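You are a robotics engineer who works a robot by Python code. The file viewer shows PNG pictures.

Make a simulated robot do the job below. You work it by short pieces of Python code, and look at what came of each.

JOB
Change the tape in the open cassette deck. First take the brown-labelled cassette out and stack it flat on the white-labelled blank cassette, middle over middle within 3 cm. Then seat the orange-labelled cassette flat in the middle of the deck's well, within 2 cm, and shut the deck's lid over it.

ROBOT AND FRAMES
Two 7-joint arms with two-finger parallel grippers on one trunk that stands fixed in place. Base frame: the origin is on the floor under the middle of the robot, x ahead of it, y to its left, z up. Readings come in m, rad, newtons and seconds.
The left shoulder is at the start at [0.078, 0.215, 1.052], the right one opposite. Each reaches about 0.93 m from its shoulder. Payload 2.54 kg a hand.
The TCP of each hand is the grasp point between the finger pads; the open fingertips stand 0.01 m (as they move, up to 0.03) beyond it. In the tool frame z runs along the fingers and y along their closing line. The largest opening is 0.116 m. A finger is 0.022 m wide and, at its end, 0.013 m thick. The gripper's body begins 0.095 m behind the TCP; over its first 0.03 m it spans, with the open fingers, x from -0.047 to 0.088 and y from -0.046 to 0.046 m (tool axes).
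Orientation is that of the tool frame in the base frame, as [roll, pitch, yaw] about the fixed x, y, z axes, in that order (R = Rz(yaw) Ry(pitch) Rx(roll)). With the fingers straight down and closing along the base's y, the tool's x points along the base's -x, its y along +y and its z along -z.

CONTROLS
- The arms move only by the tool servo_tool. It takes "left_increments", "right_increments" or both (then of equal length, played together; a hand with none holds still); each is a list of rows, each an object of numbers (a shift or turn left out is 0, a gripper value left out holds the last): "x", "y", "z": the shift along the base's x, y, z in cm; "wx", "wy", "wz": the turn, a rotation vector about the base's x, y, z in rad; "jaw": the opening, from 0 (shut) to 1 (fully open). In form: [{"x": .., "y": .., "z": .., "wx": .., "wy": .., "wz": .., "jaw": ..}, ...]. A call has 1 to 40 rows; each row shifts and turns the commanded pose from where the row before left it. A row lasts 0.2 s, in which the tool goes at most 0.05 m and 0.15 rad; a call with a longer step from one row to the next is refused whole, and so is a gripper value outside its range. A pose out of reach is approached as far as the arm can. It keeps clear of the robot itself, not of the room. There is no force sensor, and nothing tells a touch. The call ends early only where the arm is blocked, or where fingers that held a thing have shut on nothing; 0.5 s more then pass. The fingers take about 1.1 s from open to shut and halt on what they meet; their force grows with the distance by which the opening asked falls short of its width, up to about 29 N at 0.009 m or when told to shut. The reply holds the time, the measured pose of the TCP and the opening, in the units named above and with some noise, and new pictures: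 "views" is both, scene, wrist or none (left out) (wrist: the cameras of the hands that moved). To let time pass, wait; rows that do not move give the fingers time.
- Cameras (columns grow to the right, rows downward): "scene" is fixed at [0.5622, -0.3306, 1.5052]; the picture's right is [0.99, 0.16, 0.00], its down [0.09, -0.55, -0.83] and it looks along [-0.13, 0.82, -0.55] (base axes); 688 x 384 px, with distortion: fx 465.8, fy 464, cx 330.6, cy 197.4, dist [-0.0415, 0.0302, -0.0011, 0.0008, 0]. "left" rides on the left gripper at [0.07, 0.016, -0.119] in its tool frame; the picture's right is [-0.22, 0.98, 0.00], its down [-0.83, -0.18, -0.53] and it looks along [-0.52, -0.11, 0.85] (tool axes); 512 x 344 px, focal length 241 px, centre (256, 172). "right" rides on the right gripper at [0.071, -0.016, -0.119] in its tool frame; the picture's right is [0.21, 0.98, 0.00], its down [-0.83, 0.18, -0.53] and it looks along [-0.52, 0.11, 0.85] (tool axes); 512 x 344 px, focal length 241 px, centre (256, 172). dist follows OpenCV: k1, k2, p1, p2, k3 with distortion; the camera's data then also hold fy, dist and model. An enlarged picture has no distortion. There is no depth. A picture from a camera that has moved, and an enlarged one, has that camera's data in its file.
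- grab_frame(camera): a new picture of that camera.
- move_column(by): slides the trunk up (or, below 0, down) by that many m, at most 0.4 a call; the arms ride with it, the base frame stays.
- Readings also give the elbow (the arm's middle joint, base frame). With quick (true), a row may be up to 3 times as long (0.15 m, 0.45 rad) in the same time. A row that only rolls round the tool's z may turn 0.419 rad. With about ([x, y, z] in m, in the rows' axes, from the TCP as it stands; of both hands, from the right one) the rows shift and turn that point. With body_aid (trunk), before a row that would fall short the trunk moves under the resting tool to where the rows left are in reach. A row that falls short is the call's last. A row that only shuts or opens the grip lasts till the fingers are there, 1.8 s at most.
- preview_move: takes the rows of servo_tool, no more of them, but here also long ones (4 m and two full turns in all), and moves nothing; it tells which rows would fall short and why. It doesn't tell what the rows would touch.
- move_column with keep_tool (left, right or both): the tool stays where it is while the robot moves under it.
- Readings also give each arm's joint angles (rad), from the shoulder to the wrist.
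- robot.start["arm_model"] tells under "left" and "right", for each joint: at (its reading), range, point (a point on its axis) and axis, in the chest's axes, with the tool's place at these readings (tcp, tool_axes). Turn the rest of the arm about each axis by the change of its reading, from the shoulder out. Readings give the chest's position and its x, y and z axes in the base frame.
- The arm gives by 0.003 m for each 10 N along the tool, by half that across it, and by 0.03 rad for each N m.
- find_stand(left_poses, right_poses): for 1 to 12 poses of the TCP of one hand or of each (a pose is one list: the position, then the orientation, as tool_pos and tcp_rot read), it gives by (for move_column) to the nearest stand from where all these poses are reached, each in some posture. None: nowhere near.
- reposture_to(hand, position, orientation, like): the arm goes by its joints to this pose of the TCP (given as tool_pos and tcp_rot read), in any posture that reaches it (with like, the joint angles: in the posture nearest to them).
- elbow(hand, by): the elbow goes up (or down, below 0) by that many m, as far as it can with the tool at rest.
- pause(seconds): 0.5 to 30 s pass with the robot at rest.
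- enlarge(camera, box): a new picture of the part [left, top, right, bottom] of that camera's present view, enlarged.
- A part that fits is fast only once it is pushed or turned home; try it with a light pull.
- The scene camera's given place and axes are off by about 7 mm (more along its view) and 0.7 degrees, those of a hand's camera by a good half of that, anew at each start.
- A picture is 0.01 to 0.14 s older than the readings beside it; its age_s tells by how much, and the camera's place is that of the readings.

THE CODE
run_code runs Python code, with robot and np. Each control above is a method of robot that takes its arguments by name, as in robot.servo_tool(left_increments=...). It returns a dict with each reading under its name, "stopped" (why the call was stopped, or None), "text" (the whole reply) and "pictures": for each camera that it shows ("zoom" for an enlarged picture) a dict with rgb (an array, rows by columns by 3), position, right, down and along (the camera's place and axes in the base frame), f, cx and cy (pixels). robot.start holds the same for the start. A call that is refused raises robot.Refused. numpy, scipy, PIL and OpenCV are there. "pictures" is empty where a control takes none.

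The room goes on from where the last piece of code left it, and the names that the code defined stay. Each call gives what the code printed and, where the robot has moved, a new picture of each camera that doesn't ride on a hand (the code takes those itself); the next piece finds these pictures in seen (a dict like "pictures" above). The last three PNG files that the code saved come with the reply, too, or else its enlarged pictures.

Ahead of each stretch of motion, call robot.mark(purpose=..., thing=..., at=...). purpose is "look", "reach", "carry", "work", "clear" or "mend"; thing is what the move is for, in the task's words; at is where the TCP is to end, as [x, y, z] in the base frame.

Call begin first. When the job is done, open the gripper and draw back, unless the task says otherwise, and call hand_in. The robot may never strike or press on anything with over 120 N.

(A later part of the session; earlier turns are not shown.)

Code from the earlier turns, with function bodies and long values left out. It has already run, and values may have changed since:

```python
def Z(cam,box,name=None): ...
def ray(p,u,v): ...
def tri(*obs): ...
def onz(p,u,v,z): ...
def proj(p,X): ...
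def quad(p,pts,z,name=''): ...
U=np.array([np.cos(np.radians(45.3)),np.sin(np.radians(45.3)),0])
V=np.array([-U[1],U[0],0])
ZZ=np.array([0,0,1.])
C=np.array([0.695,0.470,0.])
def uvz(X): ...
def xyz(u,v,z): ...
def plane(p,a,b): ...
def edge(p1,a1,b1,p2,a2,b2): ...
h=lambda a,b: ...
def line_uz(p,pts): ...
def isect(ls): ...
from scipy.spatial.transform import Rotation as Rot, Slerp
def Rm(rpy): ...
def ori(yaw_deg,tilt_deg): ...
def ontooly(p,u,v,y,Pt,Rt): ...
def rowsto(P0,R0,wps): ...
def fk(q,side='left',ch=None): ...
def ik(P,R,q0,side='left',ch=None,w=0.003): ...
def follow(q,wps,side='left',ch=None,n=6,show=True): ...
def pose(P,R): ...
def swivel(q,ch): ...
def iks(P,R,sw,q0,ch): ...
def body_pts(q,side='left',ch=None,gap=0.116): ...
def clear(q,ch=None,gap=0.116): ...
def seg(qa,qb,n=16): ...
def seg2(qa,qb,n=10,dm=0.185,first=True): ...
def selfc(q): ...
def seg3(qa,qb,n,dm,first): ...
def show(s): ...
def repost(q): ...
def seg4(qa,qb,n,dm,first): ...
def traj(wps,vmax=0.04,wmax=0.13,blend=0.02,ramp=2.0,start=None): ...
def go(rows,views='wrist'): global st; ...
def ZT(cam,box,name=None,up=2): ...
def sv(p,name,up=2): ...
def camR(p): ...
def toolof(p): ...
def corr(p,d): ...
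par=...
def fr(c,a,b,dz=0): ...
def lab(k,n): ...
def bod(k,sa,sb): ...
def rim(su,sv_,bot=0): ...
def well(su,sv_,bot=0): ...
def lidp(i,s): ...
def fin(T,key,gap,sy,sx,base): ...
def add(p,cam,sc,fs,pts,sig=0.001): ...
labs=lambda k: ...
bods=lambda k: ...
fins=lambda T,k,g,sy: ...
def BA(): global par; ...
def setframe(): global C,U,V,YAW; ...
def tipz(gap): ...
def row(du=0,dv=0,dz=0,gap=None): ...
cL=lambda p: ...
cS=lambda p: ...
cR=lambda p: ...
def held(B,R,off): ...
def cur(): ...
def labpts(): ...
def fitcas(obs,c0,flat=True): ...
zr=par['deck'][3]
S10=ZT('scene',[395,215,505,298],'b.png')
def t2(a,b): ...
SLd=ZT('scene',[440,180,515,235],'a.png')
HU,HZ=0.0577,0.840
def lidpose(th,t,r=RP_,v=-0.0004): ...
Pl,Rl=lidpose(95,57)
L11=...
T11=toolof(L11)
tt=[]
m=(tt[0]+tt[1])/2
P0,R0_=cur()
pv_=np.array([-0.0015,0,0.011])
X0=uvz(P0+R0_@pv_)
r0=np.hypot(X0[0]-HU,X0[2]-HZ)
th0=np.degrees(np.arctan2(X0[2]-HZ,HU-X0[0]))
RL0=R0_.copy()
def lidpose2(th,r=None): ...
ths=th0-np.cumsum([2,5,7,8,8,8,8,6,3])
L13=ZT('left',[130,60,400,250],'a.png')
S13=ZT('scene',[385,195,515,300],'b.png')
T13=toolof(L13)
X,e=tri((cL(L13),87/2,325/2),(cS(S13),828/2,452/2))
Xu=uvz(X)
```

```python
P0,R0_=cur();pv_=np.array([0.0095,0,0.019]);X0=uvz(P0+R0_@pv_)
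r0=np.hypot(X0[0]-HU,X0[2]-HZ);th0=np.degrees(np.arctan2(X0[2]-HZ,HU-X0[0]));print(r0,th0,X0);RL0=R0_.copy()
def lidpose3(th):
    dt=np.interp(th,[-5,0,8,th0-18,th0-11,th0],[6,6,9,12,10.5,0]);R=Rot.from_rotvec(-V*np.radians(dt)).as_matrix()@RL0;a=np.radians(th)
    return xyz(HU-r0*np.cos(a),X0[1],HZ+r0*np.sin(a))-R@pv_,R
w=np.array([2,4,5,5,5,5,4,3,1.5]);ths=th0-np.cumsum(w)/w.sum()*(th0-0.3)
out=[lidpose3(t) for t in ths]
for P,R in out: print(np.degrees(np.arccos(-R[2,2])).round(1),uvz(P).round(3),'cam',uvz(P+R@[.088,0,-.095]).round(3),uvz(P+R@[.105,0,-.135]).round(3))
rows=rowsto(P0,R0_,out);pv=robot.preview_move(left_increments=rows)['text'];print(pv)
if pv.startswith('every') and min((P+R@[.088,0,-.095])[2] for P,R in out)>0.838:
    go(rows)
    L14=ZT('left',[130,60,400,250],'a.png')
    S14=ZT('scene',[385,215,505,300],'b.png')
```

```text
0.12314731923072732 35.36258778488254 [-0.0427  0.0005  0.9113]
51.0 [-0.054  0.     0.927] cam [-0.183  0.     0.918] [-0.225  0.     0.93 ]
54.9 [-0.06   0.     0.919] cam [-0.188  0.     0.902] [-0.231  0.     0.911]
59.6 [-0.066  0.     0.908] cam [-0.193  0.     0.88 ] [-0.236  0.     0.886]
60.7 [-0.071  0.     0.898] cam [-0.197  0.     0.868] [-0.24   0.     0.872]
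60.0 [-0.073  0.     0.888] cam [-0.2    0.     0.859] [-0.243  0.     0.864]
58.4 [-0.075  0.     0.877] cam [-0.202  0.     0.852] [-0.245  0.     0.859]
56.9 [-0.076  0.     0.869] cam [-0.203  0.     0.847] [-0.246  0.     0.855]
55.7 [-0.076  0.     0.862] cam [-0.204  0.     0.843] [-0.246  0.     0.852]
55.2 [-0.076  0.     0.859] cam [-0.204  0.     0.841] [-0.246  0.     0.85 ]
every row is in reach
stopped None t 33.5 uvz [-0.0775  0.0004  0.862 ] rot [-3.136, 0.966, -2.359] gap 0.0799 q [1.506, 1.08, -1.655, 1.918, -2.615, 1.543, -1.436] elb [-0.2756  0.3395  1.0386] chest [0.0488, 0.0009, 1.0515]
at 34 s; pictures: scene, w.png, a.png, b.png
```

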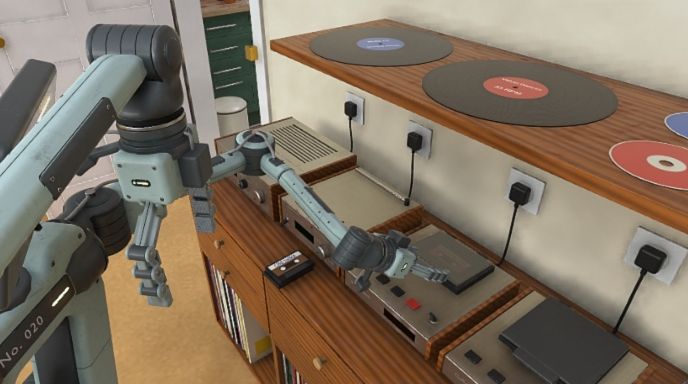

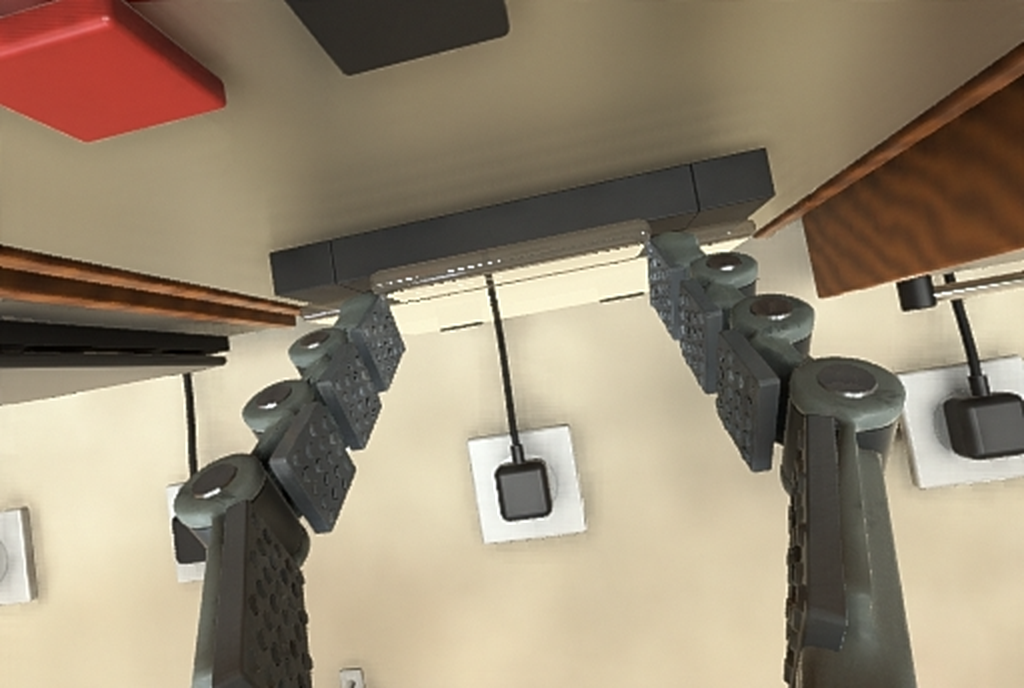

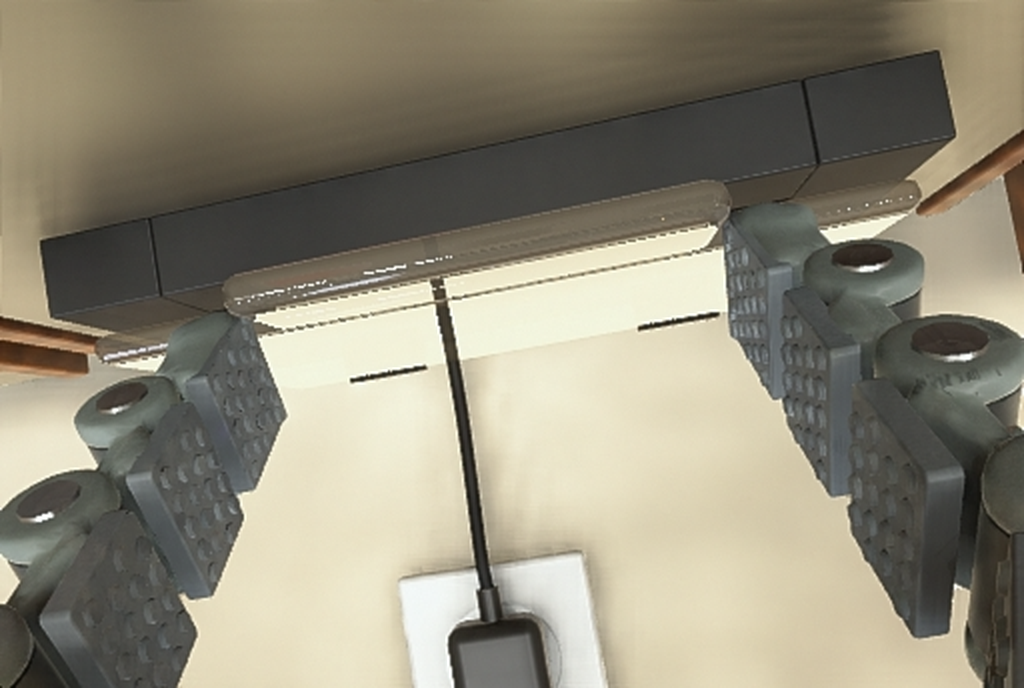

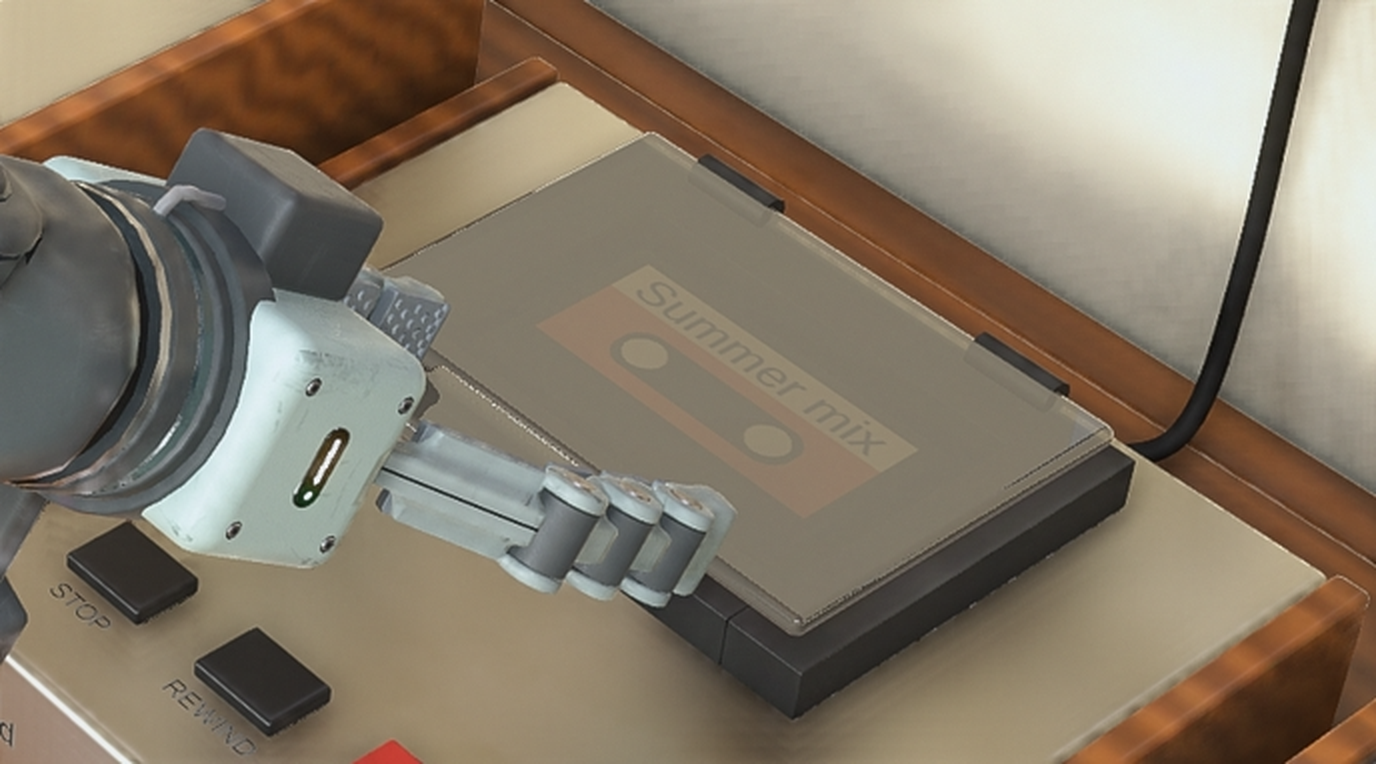

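```python
T14=toolof(L14);print(uvz(T14[0]))
X,e=tri((cL(L14),97/2,351/2),(cS(S14),800/2,627/2));print('front corner',uvz(X),e)
def onv(p,u,v,vv):
    o,d=ray(p,u,v);return uvz(o+d*(vv-(o-C)@V)/(d@V))
print('scene front/rear',onv(cS(S14),800/2,627/2,-.075),onv(cS(S14),1111/2,435/2,-.075))
print('wrist lid',onv(cL(L14),97/2,351/2,-.075),onv(cL(L14),920/2,194/2,.075))
print('wrist rim',onv(cL(L14),52/2,318/2,-.08),onv(cL(L14),955/2,135/2,.08))
print('tip corner',uvz(T14[0]+T14[1]@[.0115,0,.0205]),'cam',uvz(T14[0]+T14[1]@[.088,0,-.095]))
```

```text
[-0.0774  0.0004  0.8613]
front corner [-0.0552 -0.0741  0.8414] [0.0009, 0.0009]
scene front/rear [-0.0569 -0.075   0.8444] [ 0.054  -0.075   0.8432]
wrist lid [-0.0548 -0.075   0.8406] [-0.0561  0.075   0.8419]
wrist rim [-0.0597 -0.08    0.8339] [-0.0613  0.08    0.8346]
tip corner [-0.067   0.0003  0.8402] cam [-0.2055  0.0002  0.8427]
at 34 s; pictures: none, as the robot has not moved
```

```python
go([row(0,0,-0.0025),row(0,0,-0.0017)])
L15=ZT('left',[130,60,400,250],'a.png')
S15=ZT('scene',[385,215,505,300],'b.png')
T15=toolof(L15);print(uvz(T15[0]))
```

```text
stopped None t 34.1 uvz [-0.0768  0.0014  0.8603] rot [-3.132, 0.968, -2.354] gap 0.0799 q [1.501, 1.082, -1.656, 1.918, -2.62, 1.538, -1.433] elb [-0.2755  0.339   1.0415] chest [0.0484, 0.0005, 1.0516]
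[-0.0777  0.0005  0.8582]
at 34 s; pictures: scene, w.png, a.png, b.png
```

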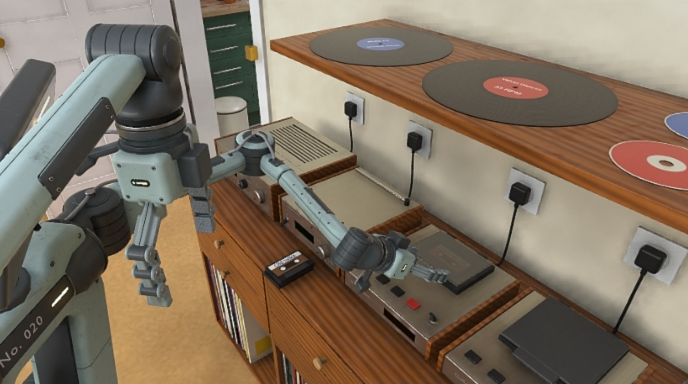

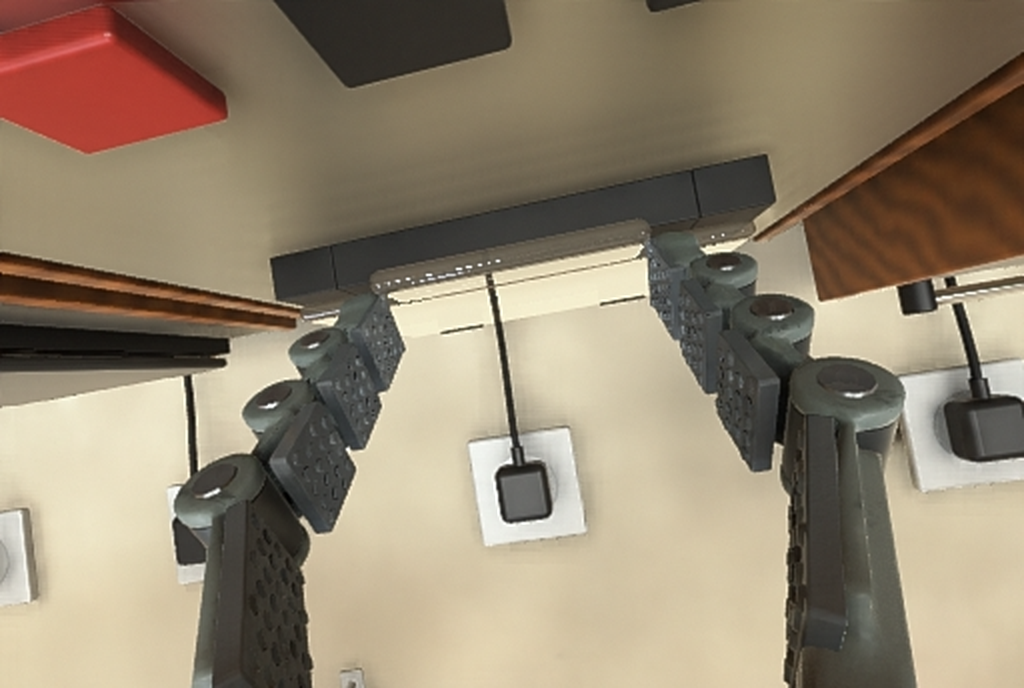

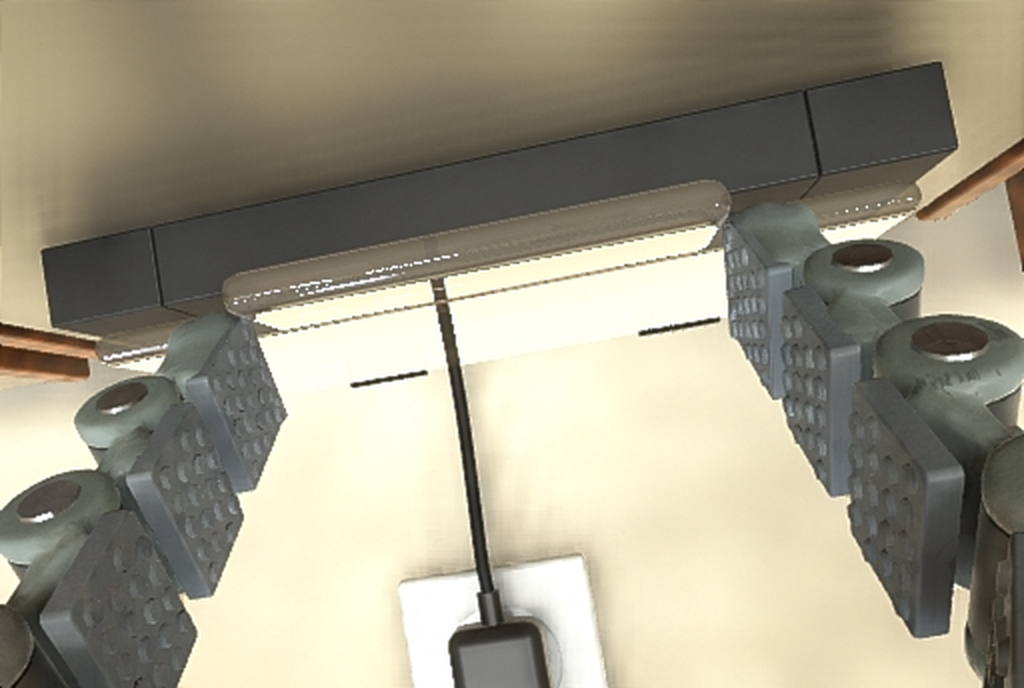

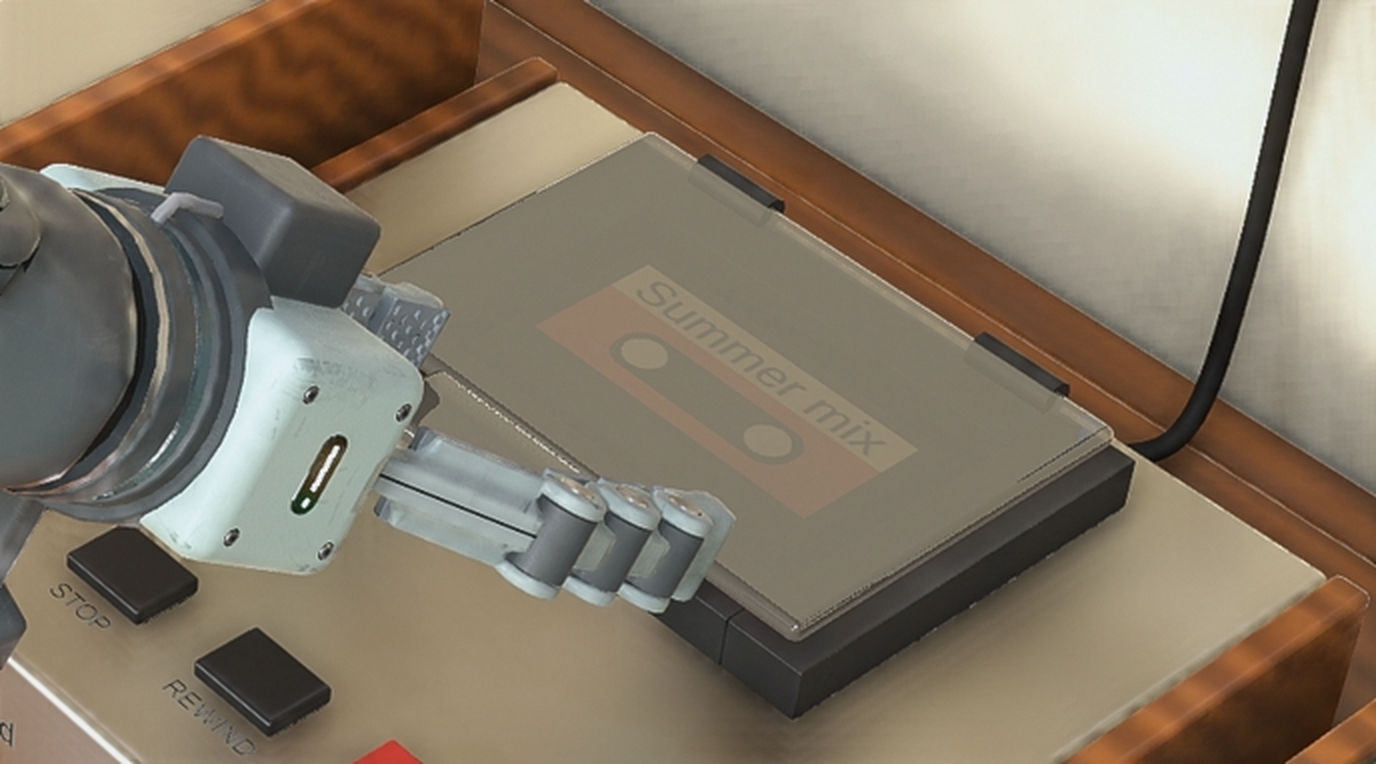

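```python
P0,R0_=cur();Pe=xyz(-0.21,0.06,0.97)
rows,out=traj([(P0+ZZ*0.035-U*0.015,ori(YAW,50)),(Pe,ori(YAW,30))],vmax=0.035,blend=0.012,ramp=2.5)
rows=[{'jaw':1.0}]+rows
pv=robot.preview_move(left_increments=rows)['text'];print(pv)
if pv.startswith('every'):
    robot.mark(purpose='clear',thing="deck's lid",at=[float(x) for x in Pe])
    go(rows)
    S16=ZT('scene',[350,220,505,335],'a.png')
    S17=ZT('scene',[235,225,345,300],'b.png')
```

```text
every row is in reach
stopped None t 37.0 uvz [-0.2099  0.0633  0.968 ] rot [-3.141, 0.518, -2.369] gap 0.1155 q [1.775, 1.229, -1.408, 2.143, -1.85, 1.871, -1.566] elb [-0.2902  0.3898  1.0849] chest [0.0476, -0.0006, 1.0503]
at 37 s; pictures: scene, w.png, a.png, b.png
```

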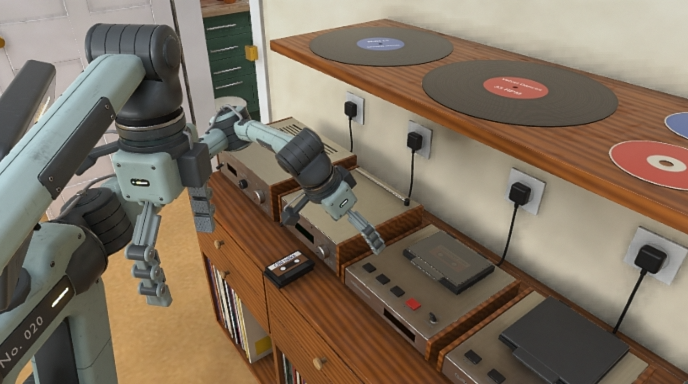

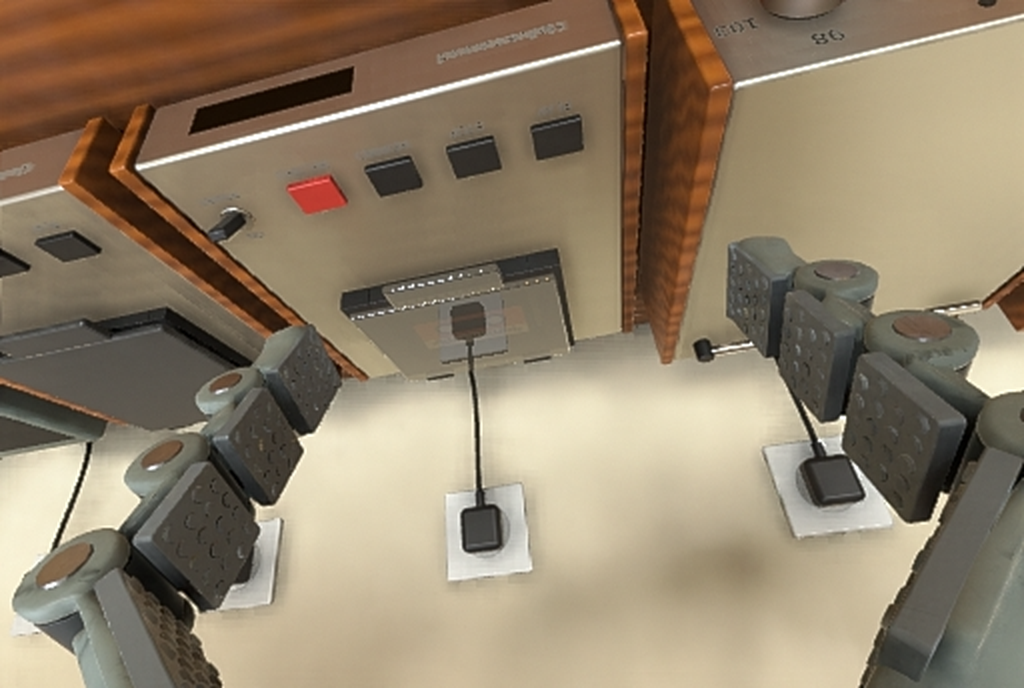

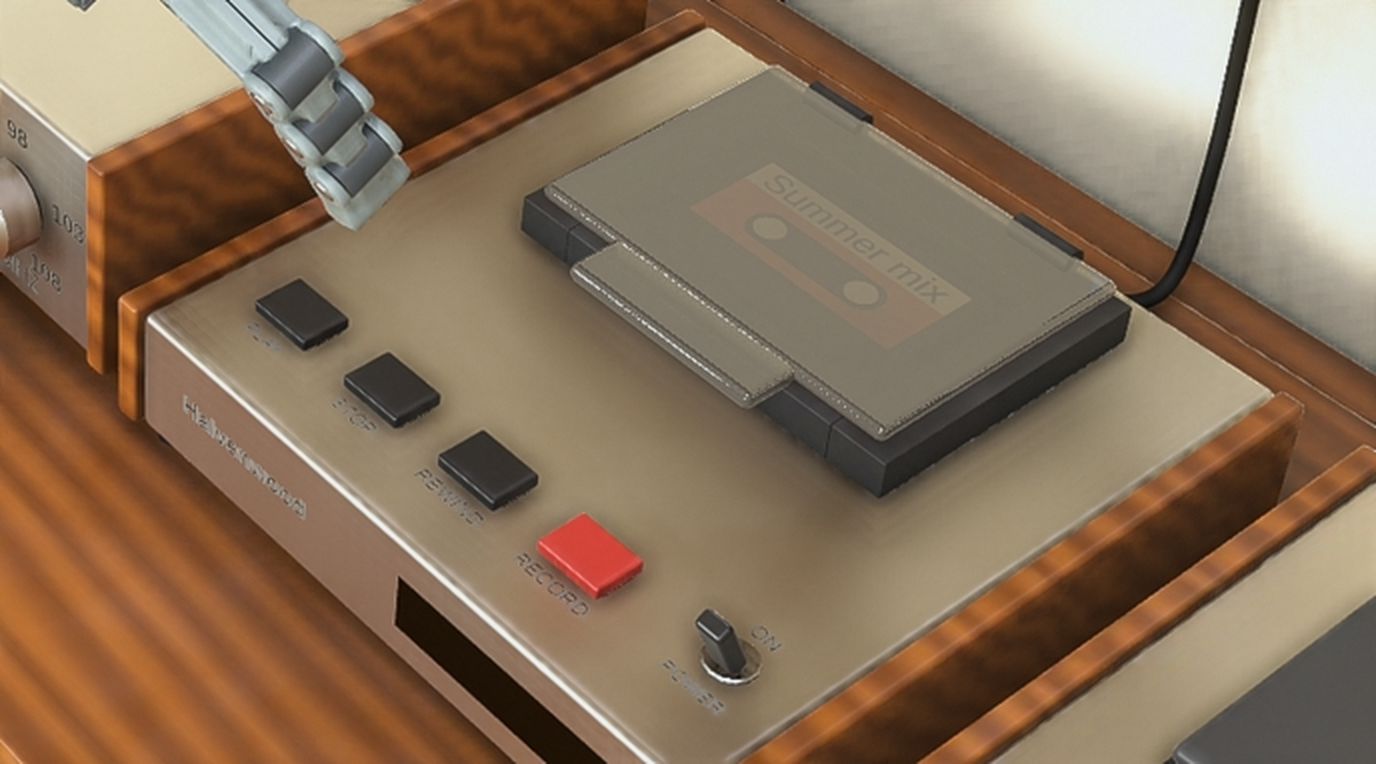

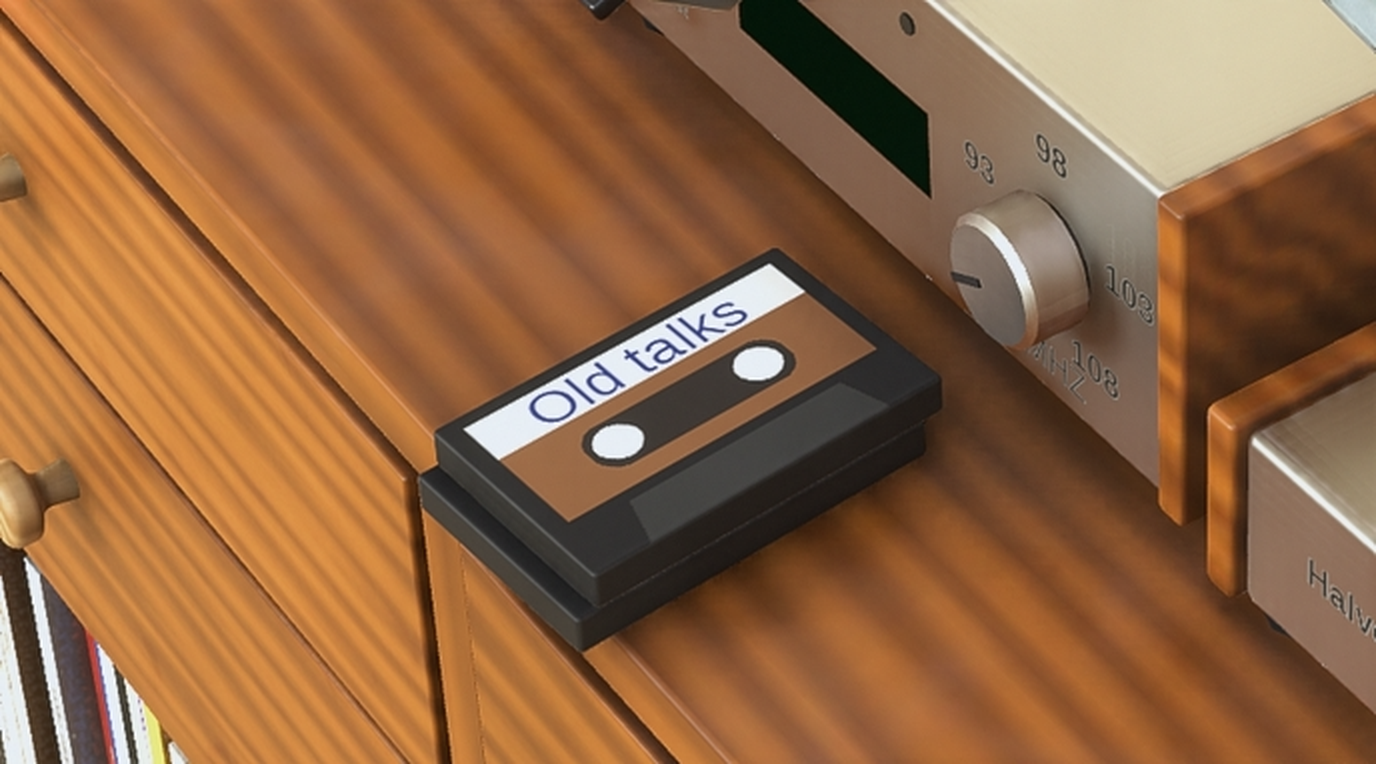

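```python
b=(onz(cS(S17),618/2,441/2,0.7857)+onz(cS(S17),759/2,363/2,0.7857))/2
print('brown - white',uvz(b)-uvz(fr(par['wh'],0,0)))
o=(onz(cS(S16),769/2,229/2,0.8325)+onz(cS(S16),861/2,293/2,0.8325))/2
print('orange in well',uvz(o))
print('lid front/rear',onv(cS(S16),882/2,433/2,-.075),onv(cS(S16),1116/2,287/2,-.075))
```

```text
brown - white [ 0.0047 -0.0005  0.012 ]
orange in well [-0.0029 -0.      0.8325]
lid front/rear [-0.0579 -0.075   0.8436] [ 0.0551 -0.075   0.8431]
at 37 s; pictures: none, as the robot has not moved
```

Request:
hand_in()

```text
Handed in.
```

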